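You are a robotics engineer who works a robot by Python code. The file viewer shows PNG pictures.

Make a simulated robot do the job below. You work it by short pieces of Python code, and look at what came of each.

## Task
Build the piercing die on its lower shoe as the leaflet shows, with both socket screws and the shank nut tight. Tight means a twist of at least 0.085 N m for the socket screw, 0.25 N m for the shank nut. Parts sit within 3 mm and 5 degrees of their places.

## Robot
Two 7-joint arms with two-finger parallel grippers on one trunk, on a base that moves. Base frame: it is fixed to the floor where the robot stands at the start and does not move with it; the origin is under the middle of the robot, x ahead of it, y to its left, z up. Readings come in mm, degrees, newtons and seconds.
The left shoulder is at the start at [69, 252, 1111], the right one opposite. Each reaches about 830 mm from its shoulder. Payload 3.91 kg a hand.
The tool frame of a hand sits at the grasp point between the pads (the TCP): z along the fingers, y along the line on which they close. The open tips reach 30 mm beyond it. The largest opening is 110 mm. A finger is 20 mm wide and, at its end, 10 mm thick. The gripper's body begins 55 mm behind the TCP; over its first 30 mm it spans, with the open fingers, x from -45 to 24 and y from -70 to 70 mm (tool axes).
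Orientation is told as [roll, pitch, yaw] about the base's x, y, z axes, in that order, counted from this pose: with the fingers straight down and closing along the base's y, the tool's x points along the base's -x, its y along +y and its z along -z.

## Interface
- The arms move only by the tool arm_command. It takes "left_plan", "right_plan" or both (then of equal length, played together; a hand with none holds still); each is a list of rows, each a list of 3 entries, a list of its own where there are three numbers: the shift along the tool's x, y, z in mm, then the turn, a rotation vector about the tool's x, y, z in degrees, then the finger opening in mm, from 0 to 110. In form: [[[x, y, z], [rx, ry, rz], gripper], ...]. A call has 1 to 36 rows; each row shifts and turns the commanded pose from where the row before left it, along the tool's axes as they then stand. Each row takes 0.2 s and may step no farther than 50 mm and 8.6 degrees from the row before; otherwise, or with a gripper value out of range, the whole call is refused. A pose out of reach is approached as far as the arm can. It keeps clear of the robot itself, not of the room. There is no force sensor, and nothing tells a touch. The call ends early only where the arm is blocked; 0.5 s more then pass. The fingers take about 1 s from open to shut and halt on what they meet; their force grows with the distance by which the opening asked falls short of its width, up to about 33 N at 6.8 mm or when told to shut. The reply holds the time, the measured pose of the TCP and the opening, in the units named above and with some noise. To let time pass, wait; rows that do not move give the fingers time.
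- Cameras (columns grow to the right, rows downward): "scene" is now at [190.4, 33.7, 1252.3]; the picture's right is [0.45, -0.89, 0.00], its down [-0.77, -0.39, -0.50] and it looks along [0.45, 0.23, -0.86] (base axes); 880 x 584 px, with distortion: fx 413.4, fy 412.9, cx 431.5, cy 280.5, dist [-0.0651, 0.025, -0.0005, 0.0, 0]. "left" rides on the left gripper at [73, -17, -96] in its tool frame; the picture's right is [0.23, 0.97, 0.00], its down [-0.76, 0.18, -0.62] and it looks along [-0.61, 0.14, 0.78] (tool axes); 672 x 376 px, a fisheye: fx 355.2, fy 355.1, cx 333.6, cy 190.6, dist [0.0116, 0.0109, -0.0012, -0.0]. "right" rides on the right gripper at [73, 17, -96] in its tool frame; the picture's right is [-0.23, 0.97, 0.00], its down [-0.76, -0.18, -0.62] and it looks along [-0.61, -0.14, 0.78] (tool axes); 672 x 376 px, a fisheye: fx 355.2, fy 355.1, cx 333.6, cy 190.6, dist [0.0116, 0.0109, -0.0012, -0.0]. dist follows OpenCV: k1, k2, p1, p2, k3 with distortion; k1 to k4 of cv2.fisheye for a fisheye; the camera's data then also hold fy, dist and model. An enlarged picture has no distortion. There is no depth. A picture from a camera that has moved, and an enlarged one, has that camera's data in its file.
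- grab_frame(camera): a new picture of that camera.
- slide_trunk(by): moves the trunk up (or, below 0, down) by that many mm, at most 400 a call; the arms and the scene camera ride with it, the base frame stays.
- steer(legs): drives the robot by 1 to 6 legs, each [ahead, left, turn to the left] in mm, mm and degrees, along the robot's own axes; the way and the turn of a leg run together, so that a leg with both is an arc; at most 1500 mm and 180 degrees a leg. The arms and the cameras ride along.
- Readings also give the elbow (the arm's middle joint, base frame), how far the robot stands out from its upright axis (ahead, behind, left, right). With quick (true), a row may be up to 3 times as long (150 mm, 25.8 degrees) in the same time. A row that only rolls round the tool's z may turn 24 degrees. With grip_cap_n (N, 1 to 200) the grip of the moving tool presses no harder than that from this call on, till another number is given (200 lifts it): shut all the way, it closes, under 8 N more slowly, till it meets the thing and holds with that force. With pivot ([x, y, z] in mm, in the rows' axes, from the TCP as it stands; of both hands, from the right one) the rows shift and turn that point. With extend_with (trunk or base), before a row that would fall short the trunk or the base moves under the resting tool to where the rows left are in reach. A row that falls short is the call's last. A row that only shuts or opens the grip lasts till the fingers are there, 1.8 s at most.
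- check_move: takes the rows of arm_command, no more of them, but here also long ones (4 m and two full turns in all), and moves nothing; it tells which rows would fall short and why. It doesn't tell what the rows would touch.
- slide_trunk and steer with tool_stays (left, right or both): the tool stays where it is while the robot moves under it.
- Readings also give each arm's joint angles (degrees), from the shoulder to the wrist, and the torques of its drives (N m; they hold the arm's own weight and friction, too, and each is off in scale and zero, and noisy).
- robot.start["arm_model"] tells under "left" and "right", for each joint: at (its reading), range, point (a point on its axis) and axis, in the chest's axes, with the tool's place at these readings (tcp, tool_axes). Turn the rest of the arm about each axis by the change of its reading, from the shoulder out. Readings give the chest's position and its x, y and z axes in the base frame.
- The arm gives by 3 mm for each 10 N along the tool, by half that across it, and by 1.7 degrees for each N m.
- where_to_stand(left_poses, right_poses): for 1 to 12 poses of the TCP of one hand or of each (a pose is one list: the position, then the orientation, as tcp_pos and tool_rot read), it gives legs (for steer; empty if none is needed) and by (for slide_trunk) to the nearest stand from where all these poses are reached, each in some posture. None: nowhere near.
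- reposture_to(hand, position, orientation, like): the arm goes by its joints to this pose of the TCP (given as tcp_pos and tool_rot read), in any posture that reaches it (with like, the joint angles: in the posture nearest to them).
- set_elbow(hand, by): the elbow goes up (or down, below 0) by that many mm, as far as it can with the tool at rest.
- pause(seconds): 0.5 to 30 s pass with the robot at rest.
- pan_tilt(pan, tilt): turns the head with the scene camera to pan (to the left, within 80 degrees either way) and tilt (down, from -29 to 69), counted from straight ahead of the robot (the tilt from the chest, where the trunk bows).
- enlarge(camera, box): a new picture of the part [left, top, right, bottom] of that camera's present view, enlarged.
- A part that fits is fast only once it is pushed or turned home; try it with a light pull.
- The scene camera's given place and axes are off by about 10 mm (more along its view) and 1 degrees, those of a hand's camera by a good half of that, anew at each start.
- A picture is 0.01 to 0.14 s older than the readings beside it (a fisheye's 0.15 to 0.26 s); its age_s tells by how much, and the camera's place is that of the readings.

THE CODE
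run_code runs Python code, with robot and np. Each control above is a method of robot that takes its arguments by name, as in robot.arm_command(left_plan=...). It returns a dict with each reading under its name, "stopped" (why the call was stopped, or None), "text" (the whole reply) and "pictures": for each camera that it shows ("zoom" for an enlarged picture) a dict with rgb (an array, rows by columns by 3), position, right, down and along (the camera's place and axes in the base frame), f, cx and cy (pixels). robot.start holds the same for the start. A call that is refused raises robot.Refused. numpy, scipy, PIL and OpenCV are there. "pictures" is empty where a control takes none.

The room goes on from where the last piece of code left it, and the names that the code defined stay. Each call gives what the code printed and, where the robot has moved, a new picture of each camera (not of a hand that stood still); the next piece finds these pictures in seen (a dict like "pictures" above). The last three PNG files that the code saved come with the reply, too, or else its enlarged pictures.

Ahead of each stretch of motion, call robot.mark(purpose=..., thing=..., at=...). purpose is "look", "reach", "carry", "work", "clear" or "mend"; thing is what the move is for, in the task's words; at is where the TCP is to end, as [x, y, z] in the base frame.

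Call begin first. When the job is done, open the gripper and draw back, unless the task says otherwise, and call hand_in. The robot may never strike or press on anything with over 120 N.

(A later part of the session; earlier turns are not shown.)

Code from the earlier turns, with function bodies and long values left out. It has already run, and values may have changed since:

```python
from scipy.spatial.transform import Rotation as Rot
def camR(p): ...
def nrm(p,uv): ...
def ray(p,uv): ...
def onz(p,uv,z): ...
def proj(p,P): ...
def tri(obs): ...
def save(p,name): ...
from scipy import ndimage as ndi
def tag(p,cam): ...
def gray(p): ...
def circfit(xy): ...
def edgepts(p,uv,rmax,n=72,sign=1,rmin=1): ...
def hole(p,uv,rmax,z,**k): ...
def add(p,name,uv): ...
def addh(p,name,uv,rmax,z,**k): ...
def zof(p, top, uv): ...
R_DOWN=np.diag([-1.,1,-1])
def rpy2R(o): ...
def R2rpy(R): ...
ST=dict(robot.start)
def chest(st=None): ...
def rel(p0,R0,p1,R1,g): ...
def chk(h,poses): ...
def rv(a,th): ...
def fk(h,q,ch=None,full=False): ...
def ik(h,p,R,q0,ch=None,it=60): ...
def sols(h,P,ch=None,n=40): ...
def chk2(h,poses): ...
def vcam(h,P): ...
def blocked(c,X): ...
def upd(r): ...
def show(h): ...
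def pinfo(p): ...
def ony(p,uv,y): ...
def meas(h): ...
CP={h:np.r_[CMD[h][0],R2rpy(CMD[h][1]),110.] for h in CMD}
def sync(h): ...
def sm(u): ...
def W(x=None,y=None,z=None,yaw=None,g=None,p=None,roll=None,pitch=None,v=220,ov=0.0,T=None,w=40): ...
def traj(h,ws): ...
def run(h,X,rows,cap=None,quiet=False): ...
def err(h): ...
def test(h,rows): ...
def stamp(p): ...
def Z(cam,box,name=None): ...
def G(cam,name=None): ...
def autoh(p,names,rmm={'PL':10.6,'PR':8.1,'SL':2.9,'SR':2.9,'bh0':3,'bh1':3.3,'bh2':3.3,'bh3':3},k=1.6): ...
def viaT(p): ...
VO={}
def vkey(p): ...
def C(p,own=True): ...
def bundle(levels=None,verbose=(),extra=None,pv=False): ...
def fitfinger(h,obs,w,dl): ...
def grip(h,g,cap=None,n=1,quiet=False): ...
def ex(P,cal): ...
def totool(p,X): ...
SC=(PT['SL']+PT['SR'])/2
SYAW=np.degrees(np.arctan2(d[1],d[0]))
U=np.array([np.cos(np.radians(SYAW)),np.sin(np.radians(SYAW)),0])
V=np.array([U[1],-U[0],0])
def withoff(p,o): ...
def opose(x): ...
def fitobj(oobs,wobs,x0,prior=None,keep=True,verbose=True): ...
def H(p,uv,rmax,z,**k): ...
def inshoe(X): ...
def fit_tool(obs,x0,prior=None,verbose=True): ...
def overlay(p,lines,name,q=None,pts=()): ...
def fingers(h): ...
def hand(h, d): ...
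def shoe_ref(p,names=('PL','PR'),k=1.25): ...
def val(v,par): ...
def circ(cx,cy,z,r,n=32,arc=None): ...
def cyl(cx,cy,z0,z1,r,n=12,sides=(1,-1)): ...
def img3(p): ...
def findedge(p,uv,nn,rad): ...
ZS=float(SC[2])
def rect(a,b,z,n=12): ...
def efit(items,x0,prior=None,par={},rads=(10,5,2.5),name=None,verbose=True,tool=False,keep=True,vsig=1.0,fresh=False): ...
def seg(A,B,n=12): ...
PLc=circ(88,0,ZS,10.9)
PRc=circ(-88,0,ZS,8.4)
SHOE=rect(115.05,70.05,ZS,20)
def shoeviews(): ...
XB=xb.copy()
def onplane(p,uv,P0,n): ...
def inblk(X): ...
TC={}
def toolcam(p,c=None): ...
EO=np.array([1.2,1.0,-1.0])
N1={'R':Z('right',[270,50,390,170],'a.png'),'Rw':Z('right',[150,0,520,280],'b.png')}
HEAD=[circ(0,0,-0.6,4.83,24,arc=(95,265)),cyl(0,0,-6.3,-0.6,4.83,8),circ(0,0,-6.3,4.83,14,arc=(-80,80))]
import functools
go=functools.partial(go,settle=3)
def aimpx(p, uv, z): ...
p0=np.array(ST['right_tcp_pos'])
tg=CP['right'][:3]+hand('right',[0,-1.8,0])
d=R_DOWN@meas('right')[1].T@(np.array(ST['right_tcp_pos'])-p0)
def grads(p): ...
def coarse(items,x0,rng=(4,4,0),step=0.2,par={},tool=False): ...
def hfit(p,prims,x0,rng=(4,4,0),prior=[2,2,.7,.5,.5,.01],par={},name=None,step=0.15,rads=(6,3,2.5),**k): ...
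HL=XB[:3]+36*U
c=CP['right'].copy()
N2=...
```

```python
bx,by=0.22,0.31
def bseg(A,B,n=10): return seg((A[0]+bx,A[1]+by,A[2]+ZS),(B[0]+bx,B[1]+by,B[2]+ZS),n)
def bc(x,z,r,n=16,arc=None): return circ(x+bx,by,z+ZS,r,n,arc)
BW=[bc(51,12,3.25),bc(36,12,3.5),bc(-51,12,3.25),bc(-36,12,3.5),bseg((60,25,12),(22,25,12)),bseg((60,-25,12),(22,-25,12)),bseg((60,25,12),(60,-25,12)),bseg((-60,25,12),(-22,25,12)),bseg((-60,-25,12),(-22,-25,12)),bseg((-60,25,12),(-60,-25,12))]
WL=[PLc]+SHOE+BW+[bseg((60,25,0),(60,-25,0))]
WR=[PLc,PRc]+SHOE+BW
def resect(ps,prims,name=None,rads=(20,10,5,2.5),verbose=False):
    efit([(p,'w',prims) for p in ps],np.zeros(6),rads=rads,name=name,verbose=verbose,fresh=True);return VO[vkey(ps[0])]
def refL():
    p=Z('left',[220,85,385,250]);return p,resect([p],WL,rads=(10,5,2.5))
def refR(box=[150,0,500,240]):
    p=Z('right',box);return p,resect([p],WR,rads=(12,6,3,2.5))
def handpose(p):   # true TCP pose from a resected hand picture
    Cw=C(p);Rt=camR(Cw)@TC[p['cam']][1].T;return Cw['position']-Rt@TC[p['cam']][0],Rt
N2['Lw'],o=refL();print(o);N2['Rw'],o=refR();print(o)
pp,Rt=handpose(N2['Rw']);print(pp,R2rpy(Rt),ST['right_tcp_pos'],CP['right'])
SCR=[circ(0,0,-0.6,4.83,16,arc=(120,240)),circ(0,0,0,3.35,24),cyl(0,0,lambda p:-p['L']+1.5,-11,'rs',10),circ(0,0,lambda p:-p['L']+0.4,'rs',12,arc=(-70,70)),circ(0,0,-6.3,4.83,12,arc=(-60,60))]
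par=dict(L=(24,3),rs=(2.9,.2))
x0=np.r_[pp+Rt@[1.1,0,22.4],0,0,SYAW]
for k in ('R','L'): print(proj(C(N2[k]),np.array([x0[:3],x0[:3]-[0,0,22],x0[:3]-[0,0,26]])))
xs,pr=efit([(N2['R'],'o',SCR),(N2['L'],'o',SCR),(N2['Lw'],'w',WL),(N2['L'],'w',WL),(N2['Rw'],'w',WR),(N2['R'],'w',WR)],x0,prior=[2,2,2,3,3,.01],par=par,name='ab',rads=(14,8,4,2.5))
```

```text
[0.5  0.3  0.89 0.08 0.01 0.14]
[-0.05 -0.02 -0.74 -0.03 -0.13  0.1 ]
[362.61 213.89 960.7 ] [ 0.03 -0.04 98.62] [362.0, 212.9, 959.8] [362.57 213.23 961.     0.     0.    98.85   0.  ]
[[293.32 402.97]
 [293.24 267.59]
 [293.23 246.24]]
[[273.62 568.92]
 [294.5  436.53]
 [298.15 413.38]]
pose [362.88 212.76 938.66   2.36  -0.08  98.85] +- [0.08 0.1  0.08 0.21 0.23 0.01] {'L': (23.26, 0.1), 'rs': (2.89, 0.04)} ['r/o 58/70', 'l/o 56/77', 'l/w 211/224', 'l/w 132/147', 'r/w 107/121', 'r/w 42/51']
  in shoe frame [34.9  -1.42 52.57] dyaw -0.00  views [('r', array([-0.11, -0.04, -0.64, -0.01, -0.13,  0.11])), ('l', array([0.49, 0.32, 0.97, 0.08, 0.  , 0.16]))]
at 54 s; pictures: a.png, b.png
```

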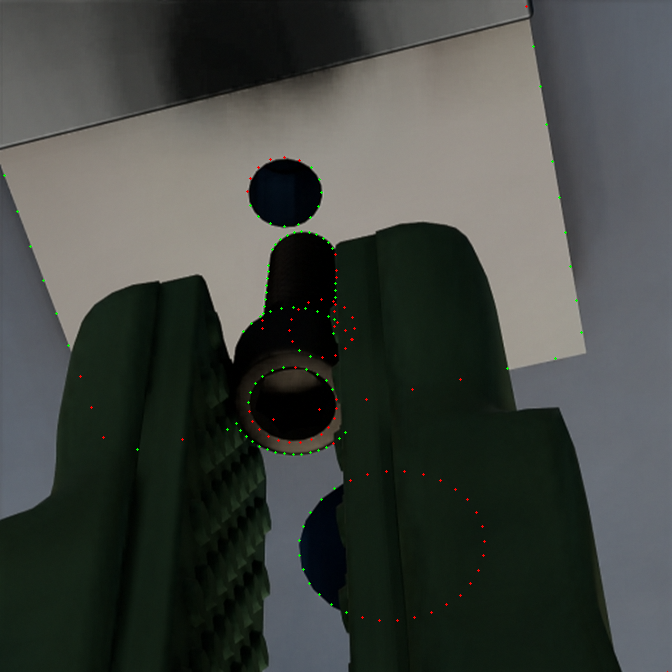

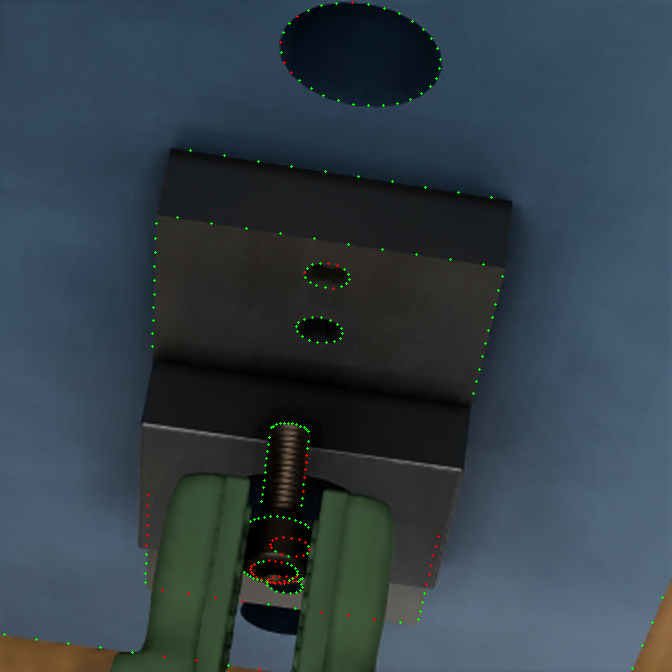

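```python
def aligned(h,pp,Pn,Pt,dR=np.eye(3)):
    """waypoint that takes the held point Pn to Pt and turns by dR (base axes); pp = true TCP now"""
    c=CP[h];new=np.array(Pt)+dR@(pp-Pn);o=R2rpy(dR@rpy2R(c[3:6]));o[2]+=360*round((c[5]-o[2])/360)
    return dict(p=c[:3]+new-pp,roll=o[0],pitch=o[1],yaw=o[2])
def upright(x,k=1.0):
    a=opose(x)[1][:,2];v=np.cross(a,[0,0,1]);return Rot.from_rotvec(k*v).as_matrix()
SL_=23.26
def tipof(x,L): t,R=opose(x);return t-L*R[:,2]
pp,Rt=handpose(N2['Rw'])
tgt=SC+36.1*U-0.15*V+[0,0,15]
go('right',[W(**aligned('right',pp,tipof(xs,SL_),tgt,upright(xs)),T=0.9)],'carry','socket screw')
SCR=[circ(0,0,-0.6,4.83,16,arc=(130,230)),cyl(0,0,-SL_+1.5,-11,2.89,10),circ(0,0,-SL_+0.4,2.89,12,arc=(-70,70)),circ(0,0,-6.3,4.83,12,arc=(-60,60))]
def Zat(cam,P,half=35,name=None):
    q=C(G(cam));u,v=proj(q,np.array(P,float));w,h_=(880,584) if cam=='scene' else (672,376)
    u=np.clip(u,half,w-half);v=np.clip(v,half,h_-half);return Z(cam,[u-half,v-half,u+half,v+half],name)
def look2(P,prims,x0,prior=[2,2,2,2,2,.01],rng=(2,2,1),half=(50,32),name='ab',par={},WLx=None,WRx=None,useL=True):
    Lw,_=refL();Rw,_=refR();R_=Zat('right',P,half[0]);L_=Zat('left',P,half[1])
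    it=[(R_,'o',prims)]+([(L_,'o',prims)] if useL else [])
    x=coarse(it,x0,rng,0.2,par)
    x,pr=efit(it+[(Lw,'w',WL),(L_,'w',WL),(Rw,'w',WR),(R_,'w',WR)],x,prior=prior,par=par,name=name,rads=(6,3,2.5))
    pp,Rt=handpose(Rw);print('  hand',inshoe(pp),R2rpy(Rt),'true-cmd',pp-CP['right'][:3]);return x,pp,pr
xs,pp,_=look2(tgt+[0,0,8],SCR,[*(tgt+[0,0,SL_]),0,0,SYAW]);print('tip',inshoe(tipof(xs,SL_)))
```

```text
right [364.3, 216.0, 945.3] [-2.2, 0.1, 98.6] w 8.7 q [117.9, 22.5, -82.8, 124.1, 90.7, -97.4, 26.7] tau [14.98, 0.02, 7.99, 0.15, 0.03, -0.13, 0.09] stopped None t 55.4
  meas-cmd [ 1.56  1.5  -1.37 -0.05  0.16 -0.25]
pose [365.66 214.53 923.81   0.18   0.03  98.85] +- [0.08 0.08 0.07 0.24 0.2  0.01] {} ['r/o 46/53', 'l/o 40/56', 'l/w 194/209', 'l/w 110/121', 'r/w 93/105', 'r/w 12/17']
  in shoe frame [36.23  1.61 37.72] dyaw -0.00  views [('r', array([ 0.31,  0.56, -0.71, -0.09, -0.07,  0.05])), ('l', array([0.32, 0.46, 1.04, 0.1 , 0.03, 0.14]))]
  hand [37.39  0.7  59.78] [-2.14  0.01 98.59] true-cmd [ 1.84  1.04 -0.79]
tip [36.21  1.54 14.46]
at 55 s; pictures: scene, right, a.png, b.png
```

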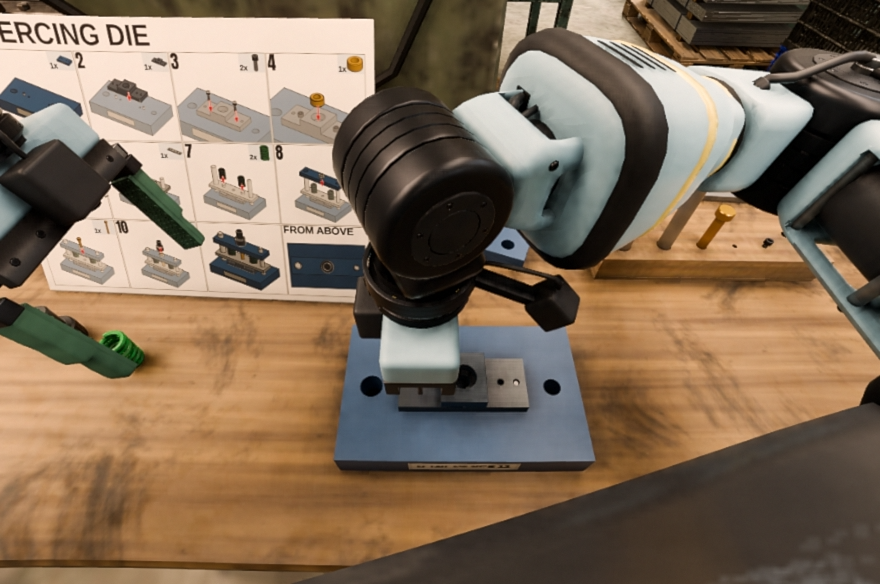

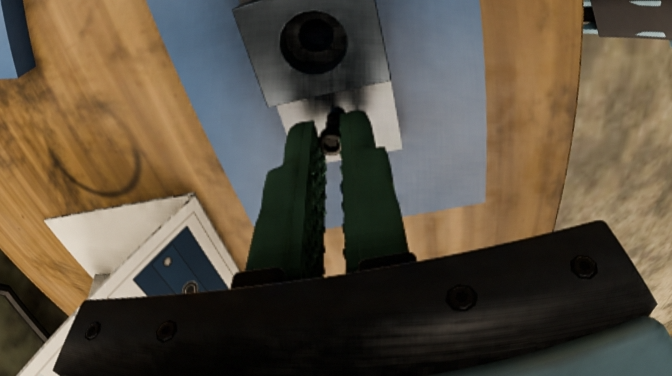

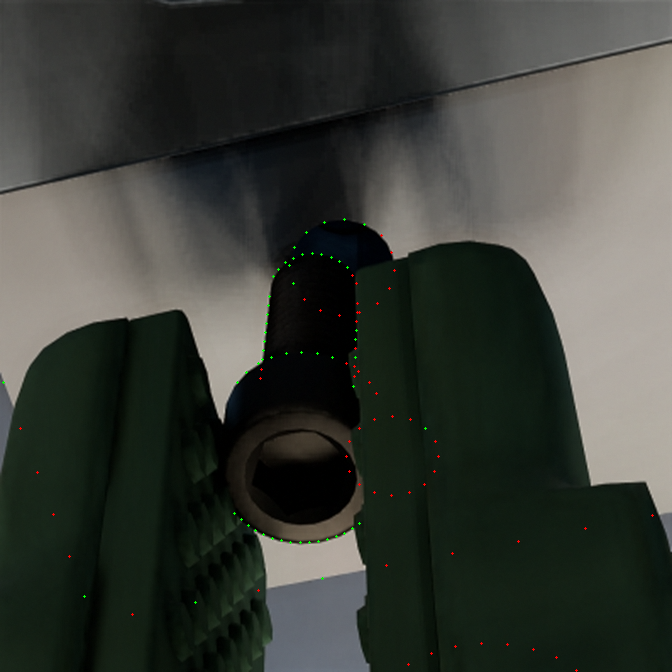

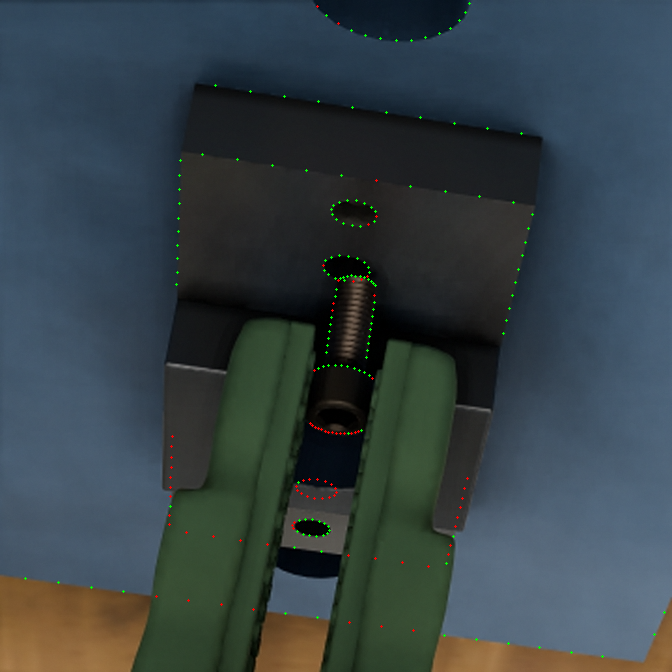

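```python
HIST=[]
def nudge(h,dU=0,dV=0,dz=0,T=0.4,purpose='carry',thing=None,**k):
    tg=CP[h][:3]+dU*U+dV*V+[0,0,dz];return go(h,[W(p=tg,T=T,**k)],purpose,thing)
nudge('right',0,-1.2,0,thing='socket screw')
xs,pp,_=look2(tgt+[0,0,8],SCR,[*(tgt+[0,0,SL_-0.5]),0,0,SYAW],name='a');print('tip',inshoe(tipof(xs,SL_)),ST['chest position'])
```

```text
right [362.0, 215.5, 943.9] [-2.2, 0.1, 98.6] w 8.7 q [118.5, 22.3, -83.5, 124.3, 90.9, -96.6, 27.2] tau [14.84, 0.33, 7.97, 0.11, 0.03, -0.13, 0.05] stopped None t 56.5
  meas-cmd [ 0.45  1.18 -2.77 -0.05  0.16 -0.25]
pose [363.21 214.64 923.75   0.11   0.02  98.85] +- [0.08 0.08 0.07 0.23 0.2  0.01] {} ['r/o 45/54', 'l/o 44/56', 'l/w 199/211', 'l/w 116/127', 'r/w 102/111', 'r/w 16/18']
  in shoe frame [36.71 -0.79 37.65] dyaw -0.00  views [('r', array([ 0.13,  0.23, -0.45, -0.11, -0.04,  0.12])), ('l', array([0.32, 0.51, 1.14, 0.1 , 0.03, 0.15]))]
  hand [37.81 -1.76 59.82] [-2.2  -0.01 98.58] true-cmd [ 0.54  1.26 -0.76]
tip [36.7  -0.84 14.39] [60.3, 134.8, 1114.3]
at 57 s; pictures: scene, a.png
```

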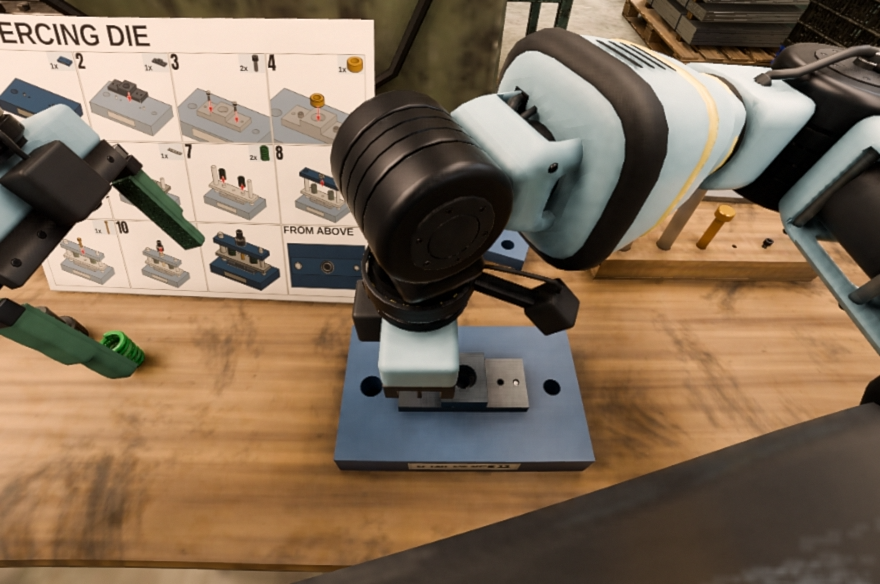

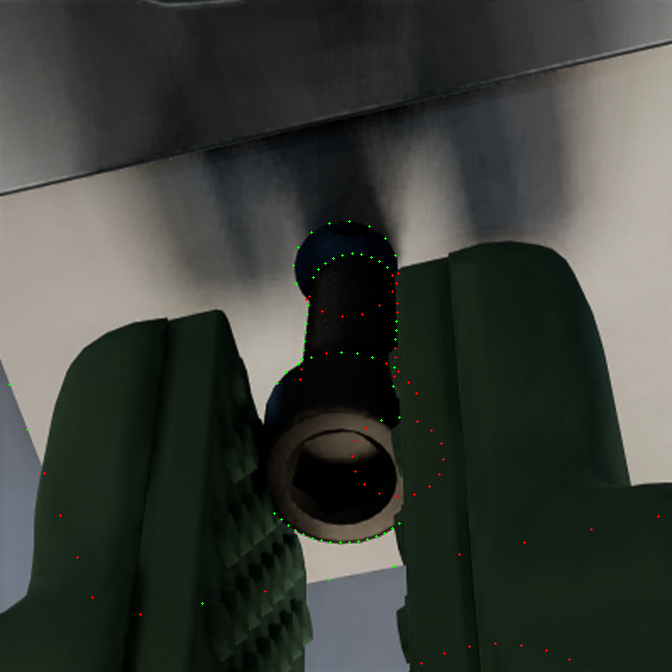

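```python
nudge('right',-0.3,0,-5,T=0.8,thing='socket screw')
xs,pp,_=look2(tgt+[0,0,4],SCR,[*(tgt+[0,0,SL_-5]),0,0,SYAW],name='ab',rng=(2,2,2));print('tip',inshoe(tipof(xs,SL_)),ST['chest position'])
```

```text
right [364.0, 214.9, 940.6] [-2.2, 0.1, 98.6] w 8.7 q [118.0, 22.6, -84.0, 124.4, 90.2, -96.3, 26.9] tau [15.15, -0.71, 8.1, 0.38, 0.07, -0.08, 0.08] stopped None t 58.0
  meas-cmd [ 2.4   0.88 -1.07 -0.05  0.16 -0.25]
pose [364.67 213.69 918.79  -0.24  -0.79  98.85] +- [0.08 0.08 0.07 0.23 0.24 0.01] {} ['r/o 45/50', 'l/o 36/48', 'l/w 197/212', 'l/w 114/127', 'r/w 88/103', 'r/w 7/11']
  in shoe frame [35.55  0.5  32.7 ] dyaw 0.00  views [('r', array([ 1.31,  0.35, -0.04, -0.09, -0.03,  0.09])), ('l', array([0.24, 0.46, 1.05, 0.09, 0.04, 0.15]))]
  hand [36.68 -0.38 54.79] [-2.13  0.01 98.58] true-cmd [ 2.03  0.65 -0.79]
tip [35.87  0.59  9.44] [60.3, 134.8, 1114.3]
at 58 s; pictures: scene, right, a.png, b.png
```

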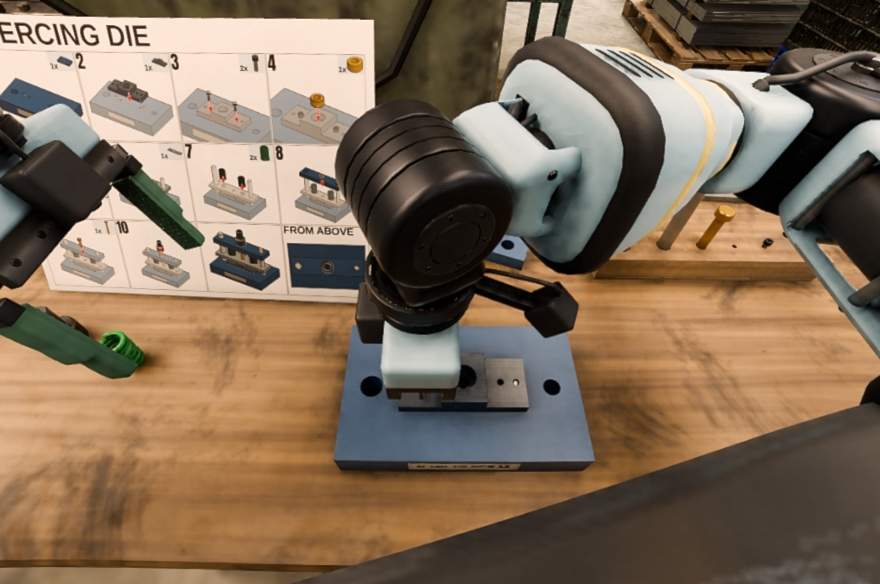

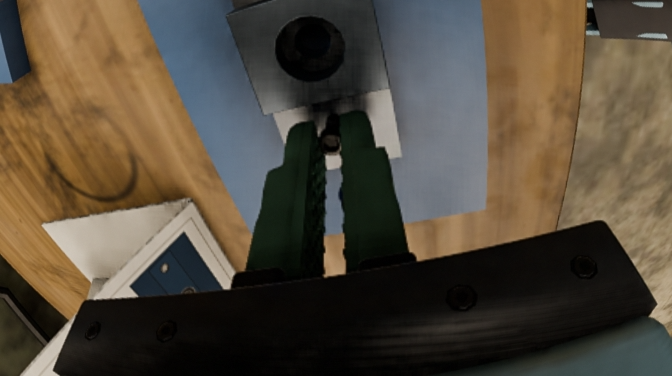

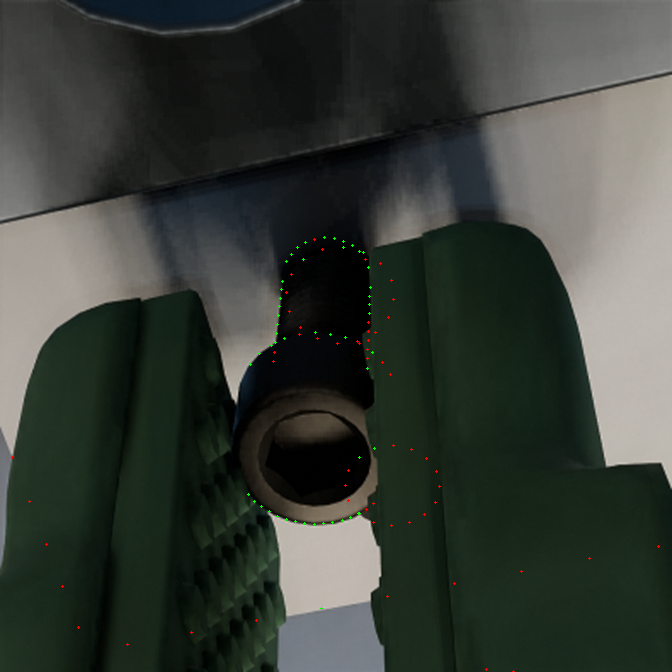

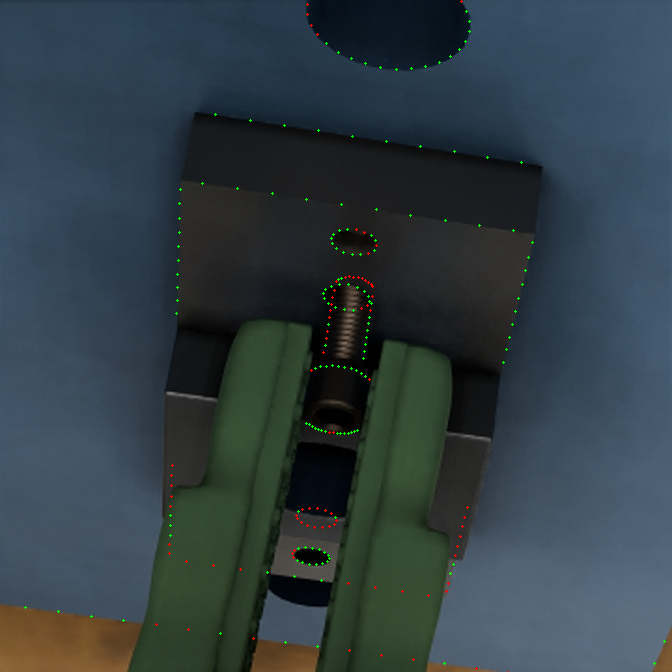

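```python
nudge('right',0.2,-0.4,-10.2,T=1.1,thing='socket screw')
SCRH=[circ(0,0,-0.6,4.83,16,arc=(130,230)),circ(0,0,0,3.3,20),circ(0,0,-6.3,4.83,12,arc=(-60,60))]
xs,pp,_=look2(tgt+[0,0,2],SCRH,[*(SC+36*U+[0,0,SL_-0.5]),0,0,SYAW],prior=[2,2,2,1,1,.01],name='ab',rng=(2,2,2));print('tip',inshoe(tipof(xs,SL_)))
```

```text
right [362.6, 214.7, 930.1] [-2.2, 0.1, 98.6] w 8.7 q [117.0, 22.6, -84.9, 124.5, 88.7, -95.8, 27.0] tau [15.53, -0.38, 7.93, 0.21, -0.08, -0.16, 0.09] stopped None t 59.9
  meas-cmd [ 1.43  0.54 -1.37 -0.05  0.16 -0.25]
pose [363.9  213.94 909.4    0.07   0.4   98.85] +- [0.06 0.07 0.07 0.74 0.76 0.01] {} ['r/o 30/39', 'l/o 32/42', 'l/w 191/210', 'l/w 112/128', 'r/w 96/103', 'r/w 17/21']
  in shoe frame [35.91 -0.23 23.31] dyaw 0.00  views [('r', array([ 0.1 ,  0.75, -1.05, -0.11, -0.07, -0.02])), ('l', array([0.08, 0.41, 0.81, 0.1 , 0.06, 0.16]))]
  hand [37.28 -1.16 45.36] [-2.26 -0.02 98.59] true-cmd [ 1.59  0.99 -0.02]
tip [35.75 -0.25  0.05]
at 60 s; pictures: scene, right, a.png, b.png
```

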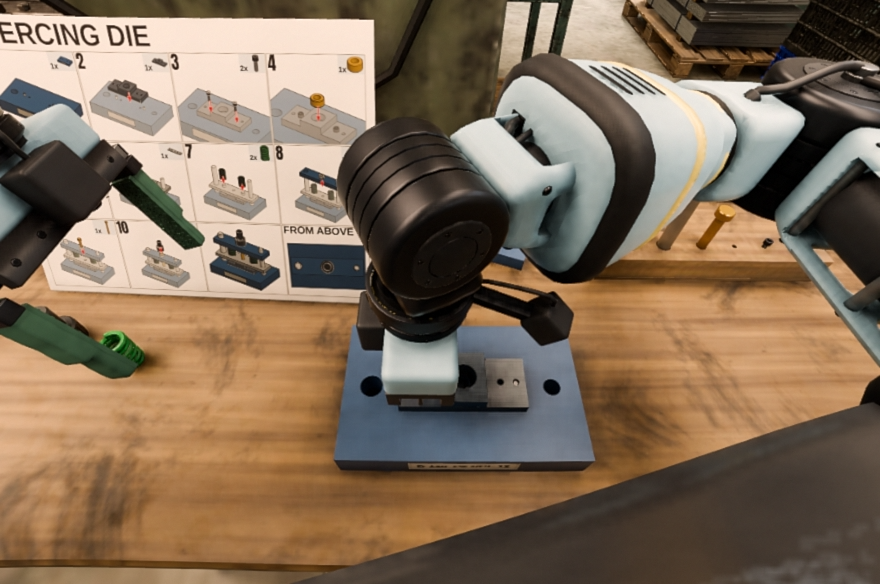

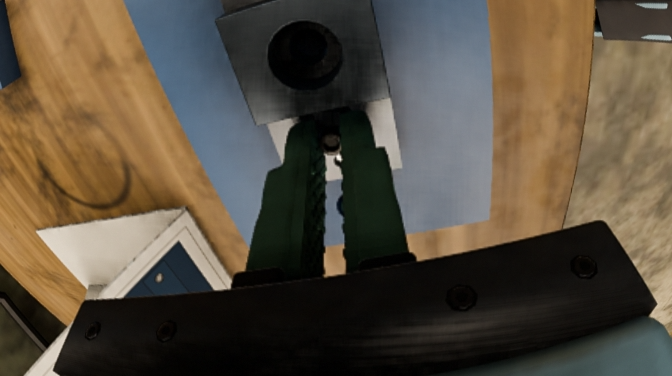

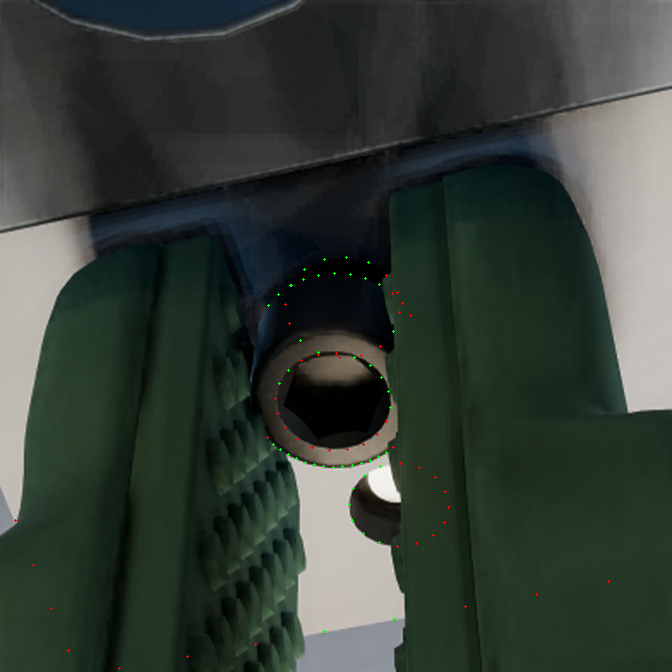

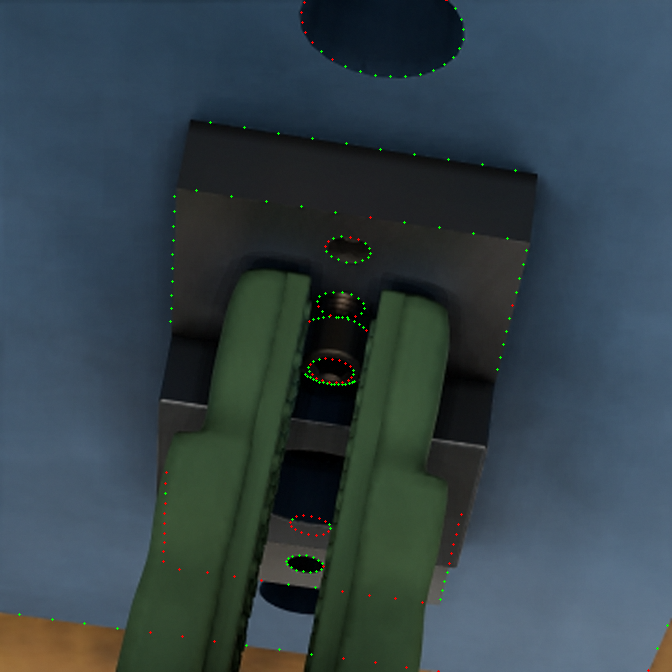

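```python
c=CP['right'].copy()
go('right',[W(g=18,T=0.4),W(z=c[2]+22,T=0.6,ov=0.0)],'clear','socket screw',settle=0,quiet=True)
S2P=np.array([619.3,-188.3,901.7])
go('right',[W(z=1000,v=170),W(530,-165,g=24,roll=0,pitch=0,ov=0.6),W(p=S2P[:2]-[2.5,0],ov=0.55,v=150),W(z=952,ov=0.15,v=120)],'reach','socket screw')
p=Z('right',[270,50,390,170])
xh,_=hfit(p,HEAD,[0,0,-50,0,0,0],rng=(6,6,0),prior=[2,2,1,.5,.5,.01],name='a')
Lw,_=refL();Z('left',[275,160,315,200],'b.png');Z('scene',[400,355,460,400],'c.png')
```

```text
right [617.5, -189.4, 951.2] [0.2, 0.3, 98.8] w 23.9 q [103.1, 84.3, -67.4, 101.5, 89.7, -97.2, -58.1] tau [9.68, 3.94, 8.61, 0.32, 0.03, -0.05, 0.09] stopped None t 66.8
  meas-cmd [ 0.7  -1.1  -0.8  -0.33  0.15 -0.05]
pose [  0.95  -1.93 -49.59  -0.04   0.02   0.  ] +- [0.29 0.08 0.55 0.43 0.49 0.01] {} ['r/o 46/48']
at 67 s; pictures: scene, right, a.png, b.png, c.png
```

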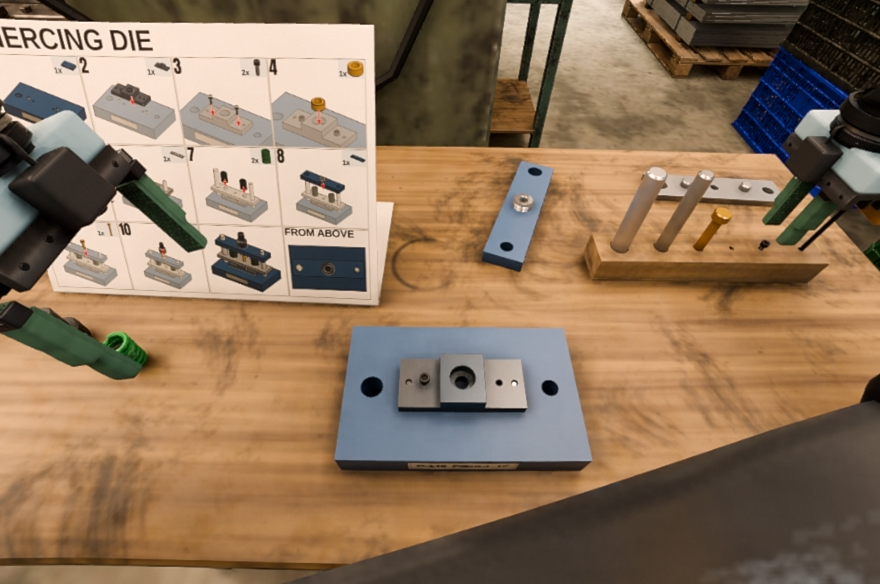

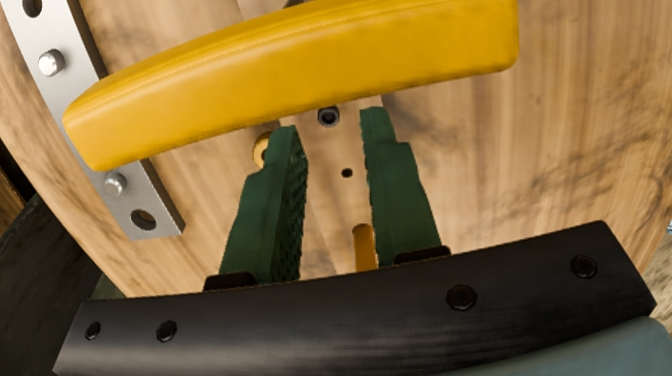

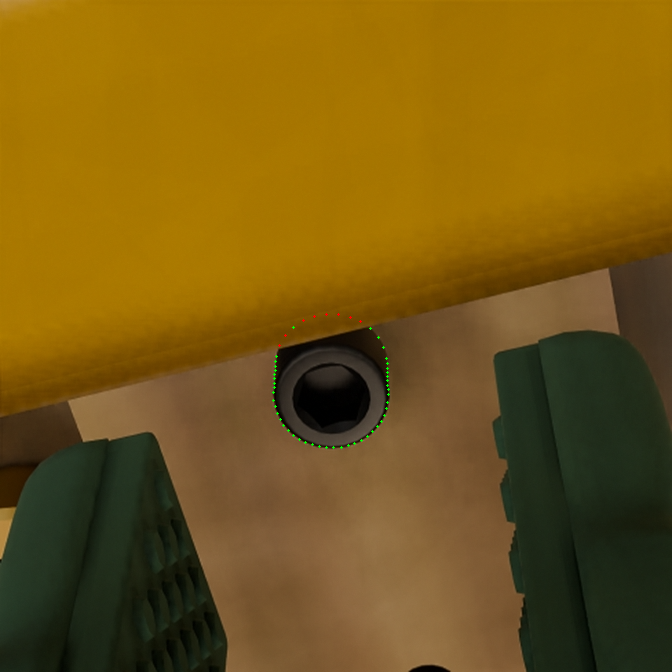

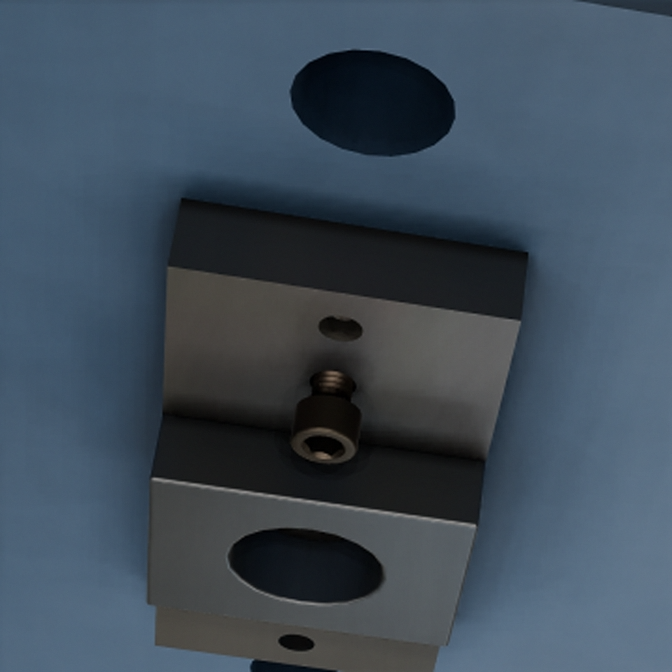

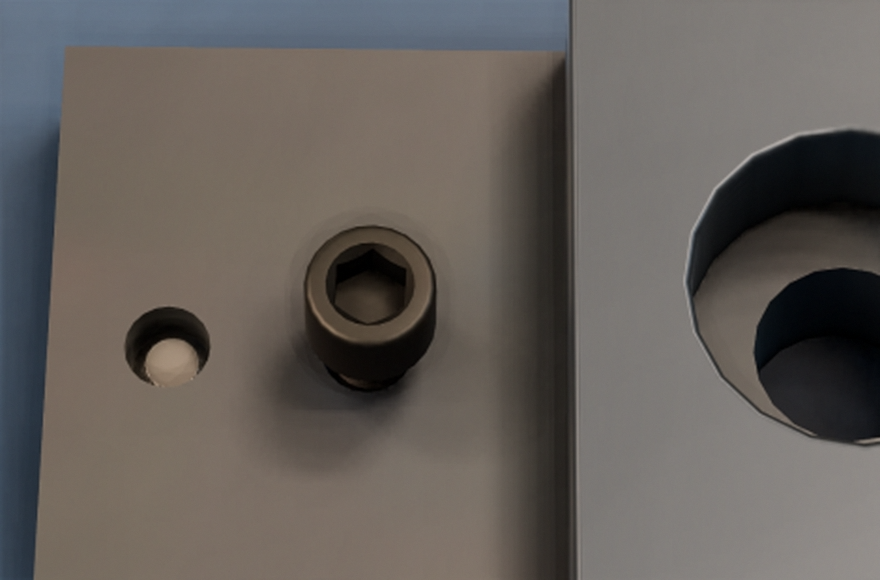

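```python
KH=[Z('right',[50,0,540,200])]
tg=CP['right'][:3]+hand('right',[xh[0],xh[1],xh[2]+22.3])
go('right',[W(p=tg[:2],T=0.4),W(z=tg[2],T=0.9,g=18,ov=0.8)],'reach','socket screw')
Z('scene',[735,215,805,265],'a.png');G('right','b.png')
```

```text
right [619.5, -187.1, 924.1] [0.3, 0.2, 98.8] w 17.8 q [100.1, 84.1, -68.8, 101.4, 88.5, -93.0, -58.1] tau [10.48, 4.85, 8.89, 0.53, 0.05, -0.08, 0.1] stopped None t 68.5
  meas-cmd [ 0.94 -0.03 -0.61 -0.24  0.27 -0.05]
at 69 s; pictures: scene, right, a.png, b.png
```

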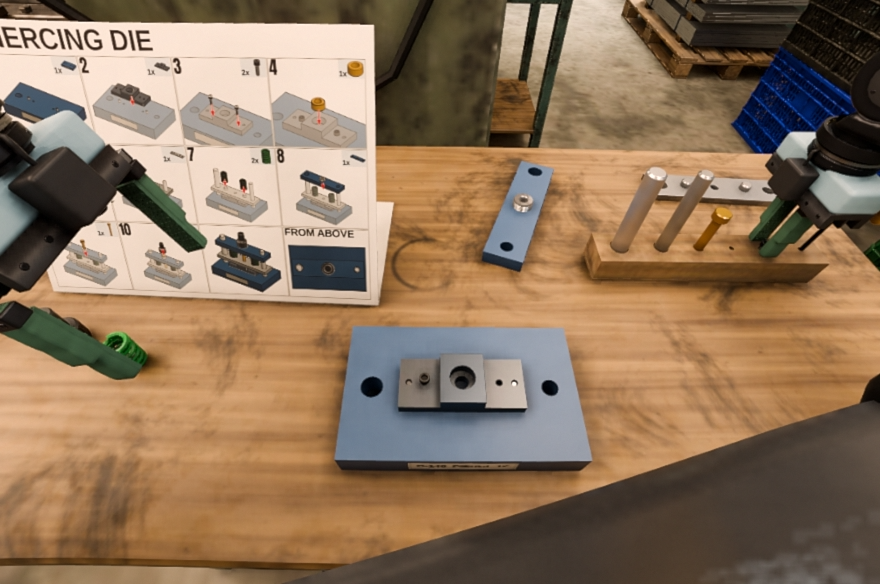

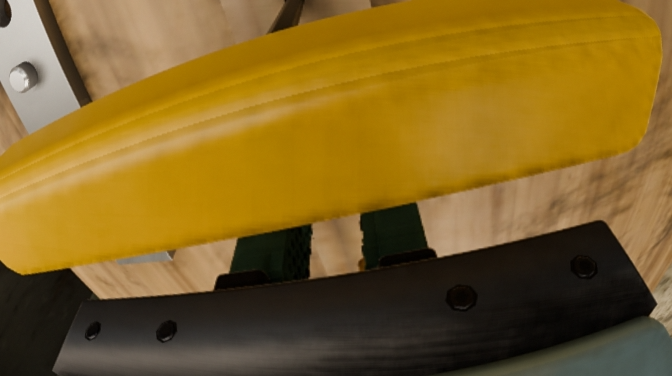

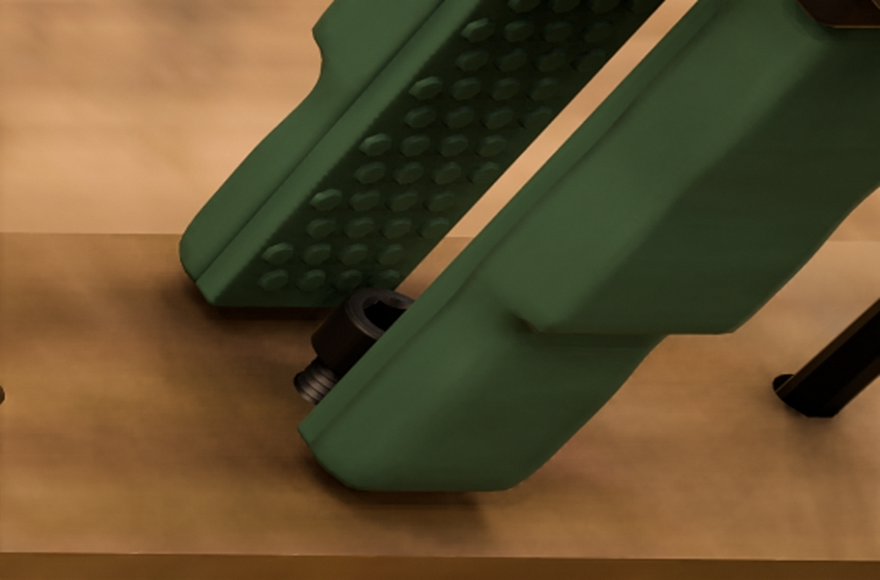

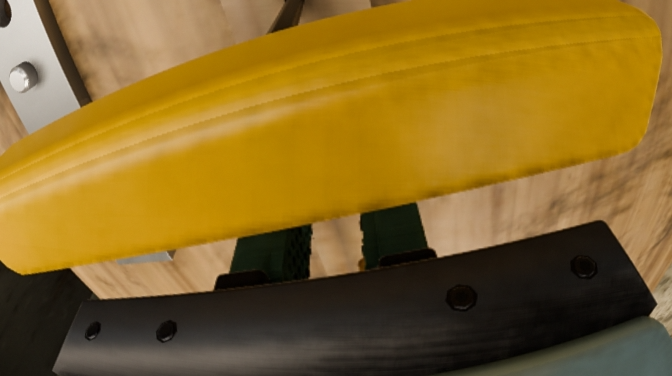

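```python
KH.append(G('right'));KH.append(Z('right',[210,0,370,12],'c.png'))
robot.mark(purpose='reach',thing='socket screw',at=ST['right_tcp_pos'])
grip('right',0)
c=CP['right'].copy();ED=np.array([1.8,0.9,-0.8])  # true minus command after a descent at the shoe
tgt=SC-35.9*U-0.15*V+[0,0,15]
go('right',[W(z=c[2]+26,T=0.8),W(z=995,ov=0.4,v=150),W(530,-165,ov=0.5,v=150),W(p=(tgt-ED)[:2],ov=0.5,yaw=98.85),W(z=961,ov=0.2,v=80)],'carry','socket screw')
SCRR=[circ(0,0,-0.6,4.83,16,arc=(130,230)),cyl(0,0,-SL_+1.5,-11,2.89,10),circ(0,0,-SL_+0.4,2.89,12,arc=(-70,70)),circ(0,0,-6.3,4.83,12,arc=(-60,60))]
xs,pp,_=look2(tgt+[0,0,22],SCRR,[*(tgt+[0,0,SL_+14]),0,0,SYAW],prior=[2,2,2,3,3,.01],rng=(3,3,1.6));print('tip',inshoe(tipof(xs,SL_)))
```

```text
right [619.5, -187.1, 924.2] [0.2, 0.2, 98.8] w 8.9 q [100.1, 84.1, -68.8, 101.4, 88.5, -93.0, -58.1] tau [9.93, 4.55, 8.57, 0.59, 0.04, -0.11, 0.06] stopped None t 69.1
  meas-cmd [ 0.94 -0.03 -0.51 -0.23  0.17 -0.05]
right [375.3, 143.8, 961.3] [0.2, 0.2, 98.8] w 8.9 q [116.9, 35.8, -79.7, 133.3, 95.4, -97.8, 22.8] tau [14.4, 0.17, 7.34, -0.08, 0.13, -0.08, 0.07] stopped None t 74.2
  meas-cmd [ 2.08  1.71  0.3  -0.23  0.17 -0.05]
pose [374.69 144.34 939.36   0.71  -0.33  98.85] +- [0.11 0.09 0.07 0.3  0.2  0.01] {} ['r/o 33/44', 'l/o 59/59', 'l/w 216/227', 'l/w 54/62', 'r/w 157/172', 'r/w 17/26']
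  in shoe frame [-34.52  -0.27  53.27] dyaw 0.00  views [('r', array([ 0.03, -0.48, -0.19,  0.02, -0.03,  0.07])), ('l', array([0.14, 0.61, 0.81, 0.12, 0.04, 0.16]))]
  hand [-33.9   -0.23  75.24] [ 0.15  0.22 98.91] true-cmd [1.41 2.86 0.33]
tip [-34.39  -0.56  30.01]
at 74 s; pictures: scene, right, c.png, a.png, b.png
```

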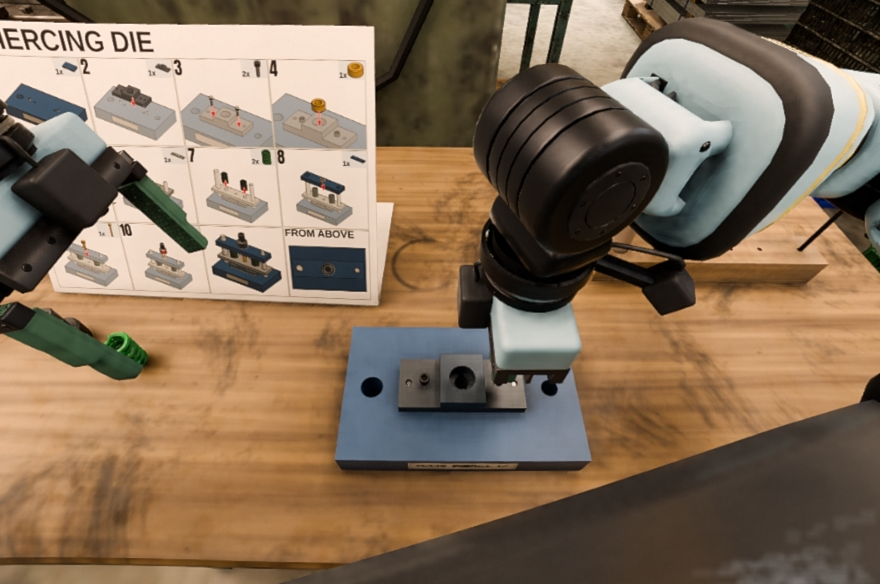

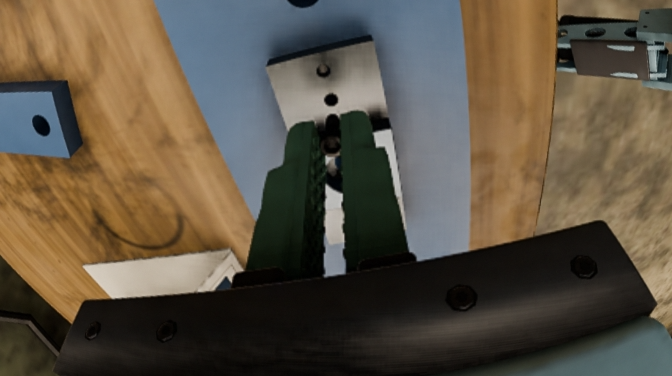

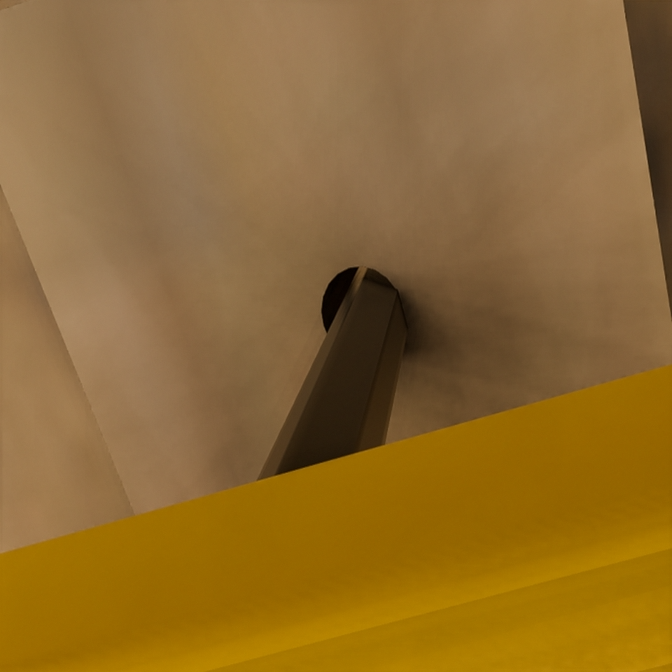

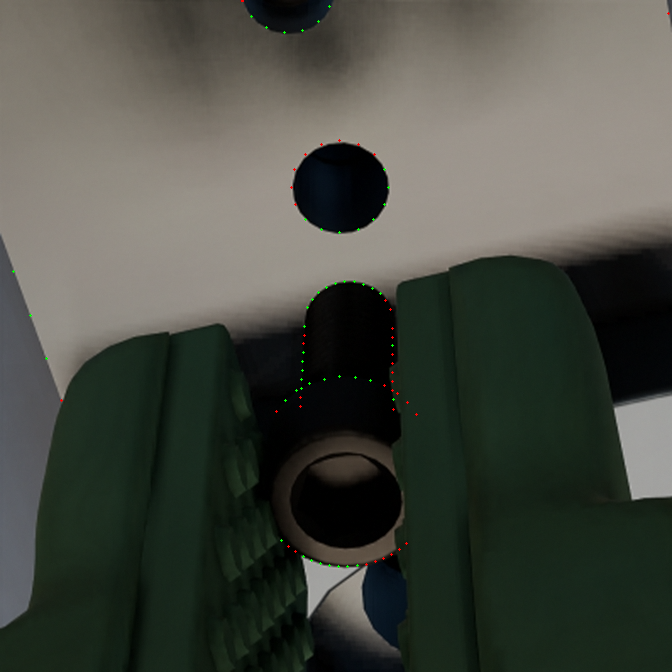

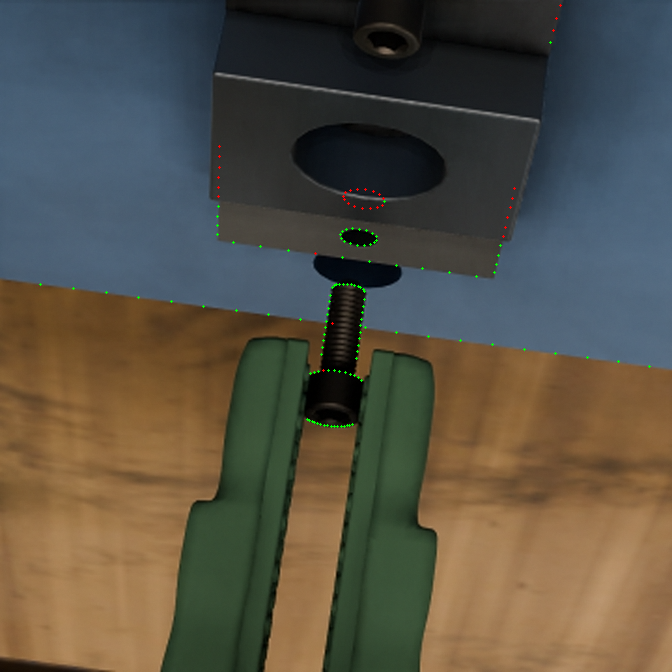

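```python
def step(h,dU,dV,dz,thing,T=None,purpose='carry',quiet=False,**k):
    tg=CP[h][:3]+dU*U+dV*V+[0,0,dz];T=T or max(0.7,abs(dz)/22)
    return go(h,[W(p=tg[:2],T=0.4,**k),W(z=tg[2],T=T,ov=0.9)],purpose,thing,quiet=quiet)
step('right',-1.1,0.25,-16,'socket screw')
xs,pp,_=look2(tgt+[0,0,8],SCRR,[*(tgt+[0,0,SL_-1]),0.7,-0.3,SYAW],prior=[2,2,2,.5,.5,.01],rng=(3,3,1));print('tip',inshoe(tipof(xs,SL_)))
```

```text
right [375.4, 142.5, 944.4] [0.3, 0.2, 98.8] w 8.9 q [115.1, 36.5, -81.2, 133.9, 92.6, -97.0, 22.3] tau [14.58, 0.27, 7.31, 0.43, 0.11, -0.09, 0.09] stopped None t 75.7
  meas-cmd [ 1.77  1.46 -0.6  -0.24  0.27 -0.05]
pose [375.86 141.97 923.17   0.72  -0.56  98.85] +- [0.09 0.08 0.07 0.24 0.21 0.01] {} ['r/o 31/44', 'l/o 42/47', 'l/w 191/220', 'l/w 74/85', 'r/w 151/170', 'r/w 19/25']
  in shoe frame [-37.04   0.53  37.07] dyaw -0.00  views [('r', array([-0.15,  0.66, -0.18,  0.  , -0.06,  0.02])), ('l', array([-0.11,  0.37,  0.75,  0.11,  0.08,  0.13]))]
  hand [-36.26   0.52  59.14] [ 0.09  0.23 98.94] true-cmd [2.1  1.69 0.23]
tip [-36.81   0.23  13.82]
at 76 s; pictures: scene, right, a.png, b.png
```

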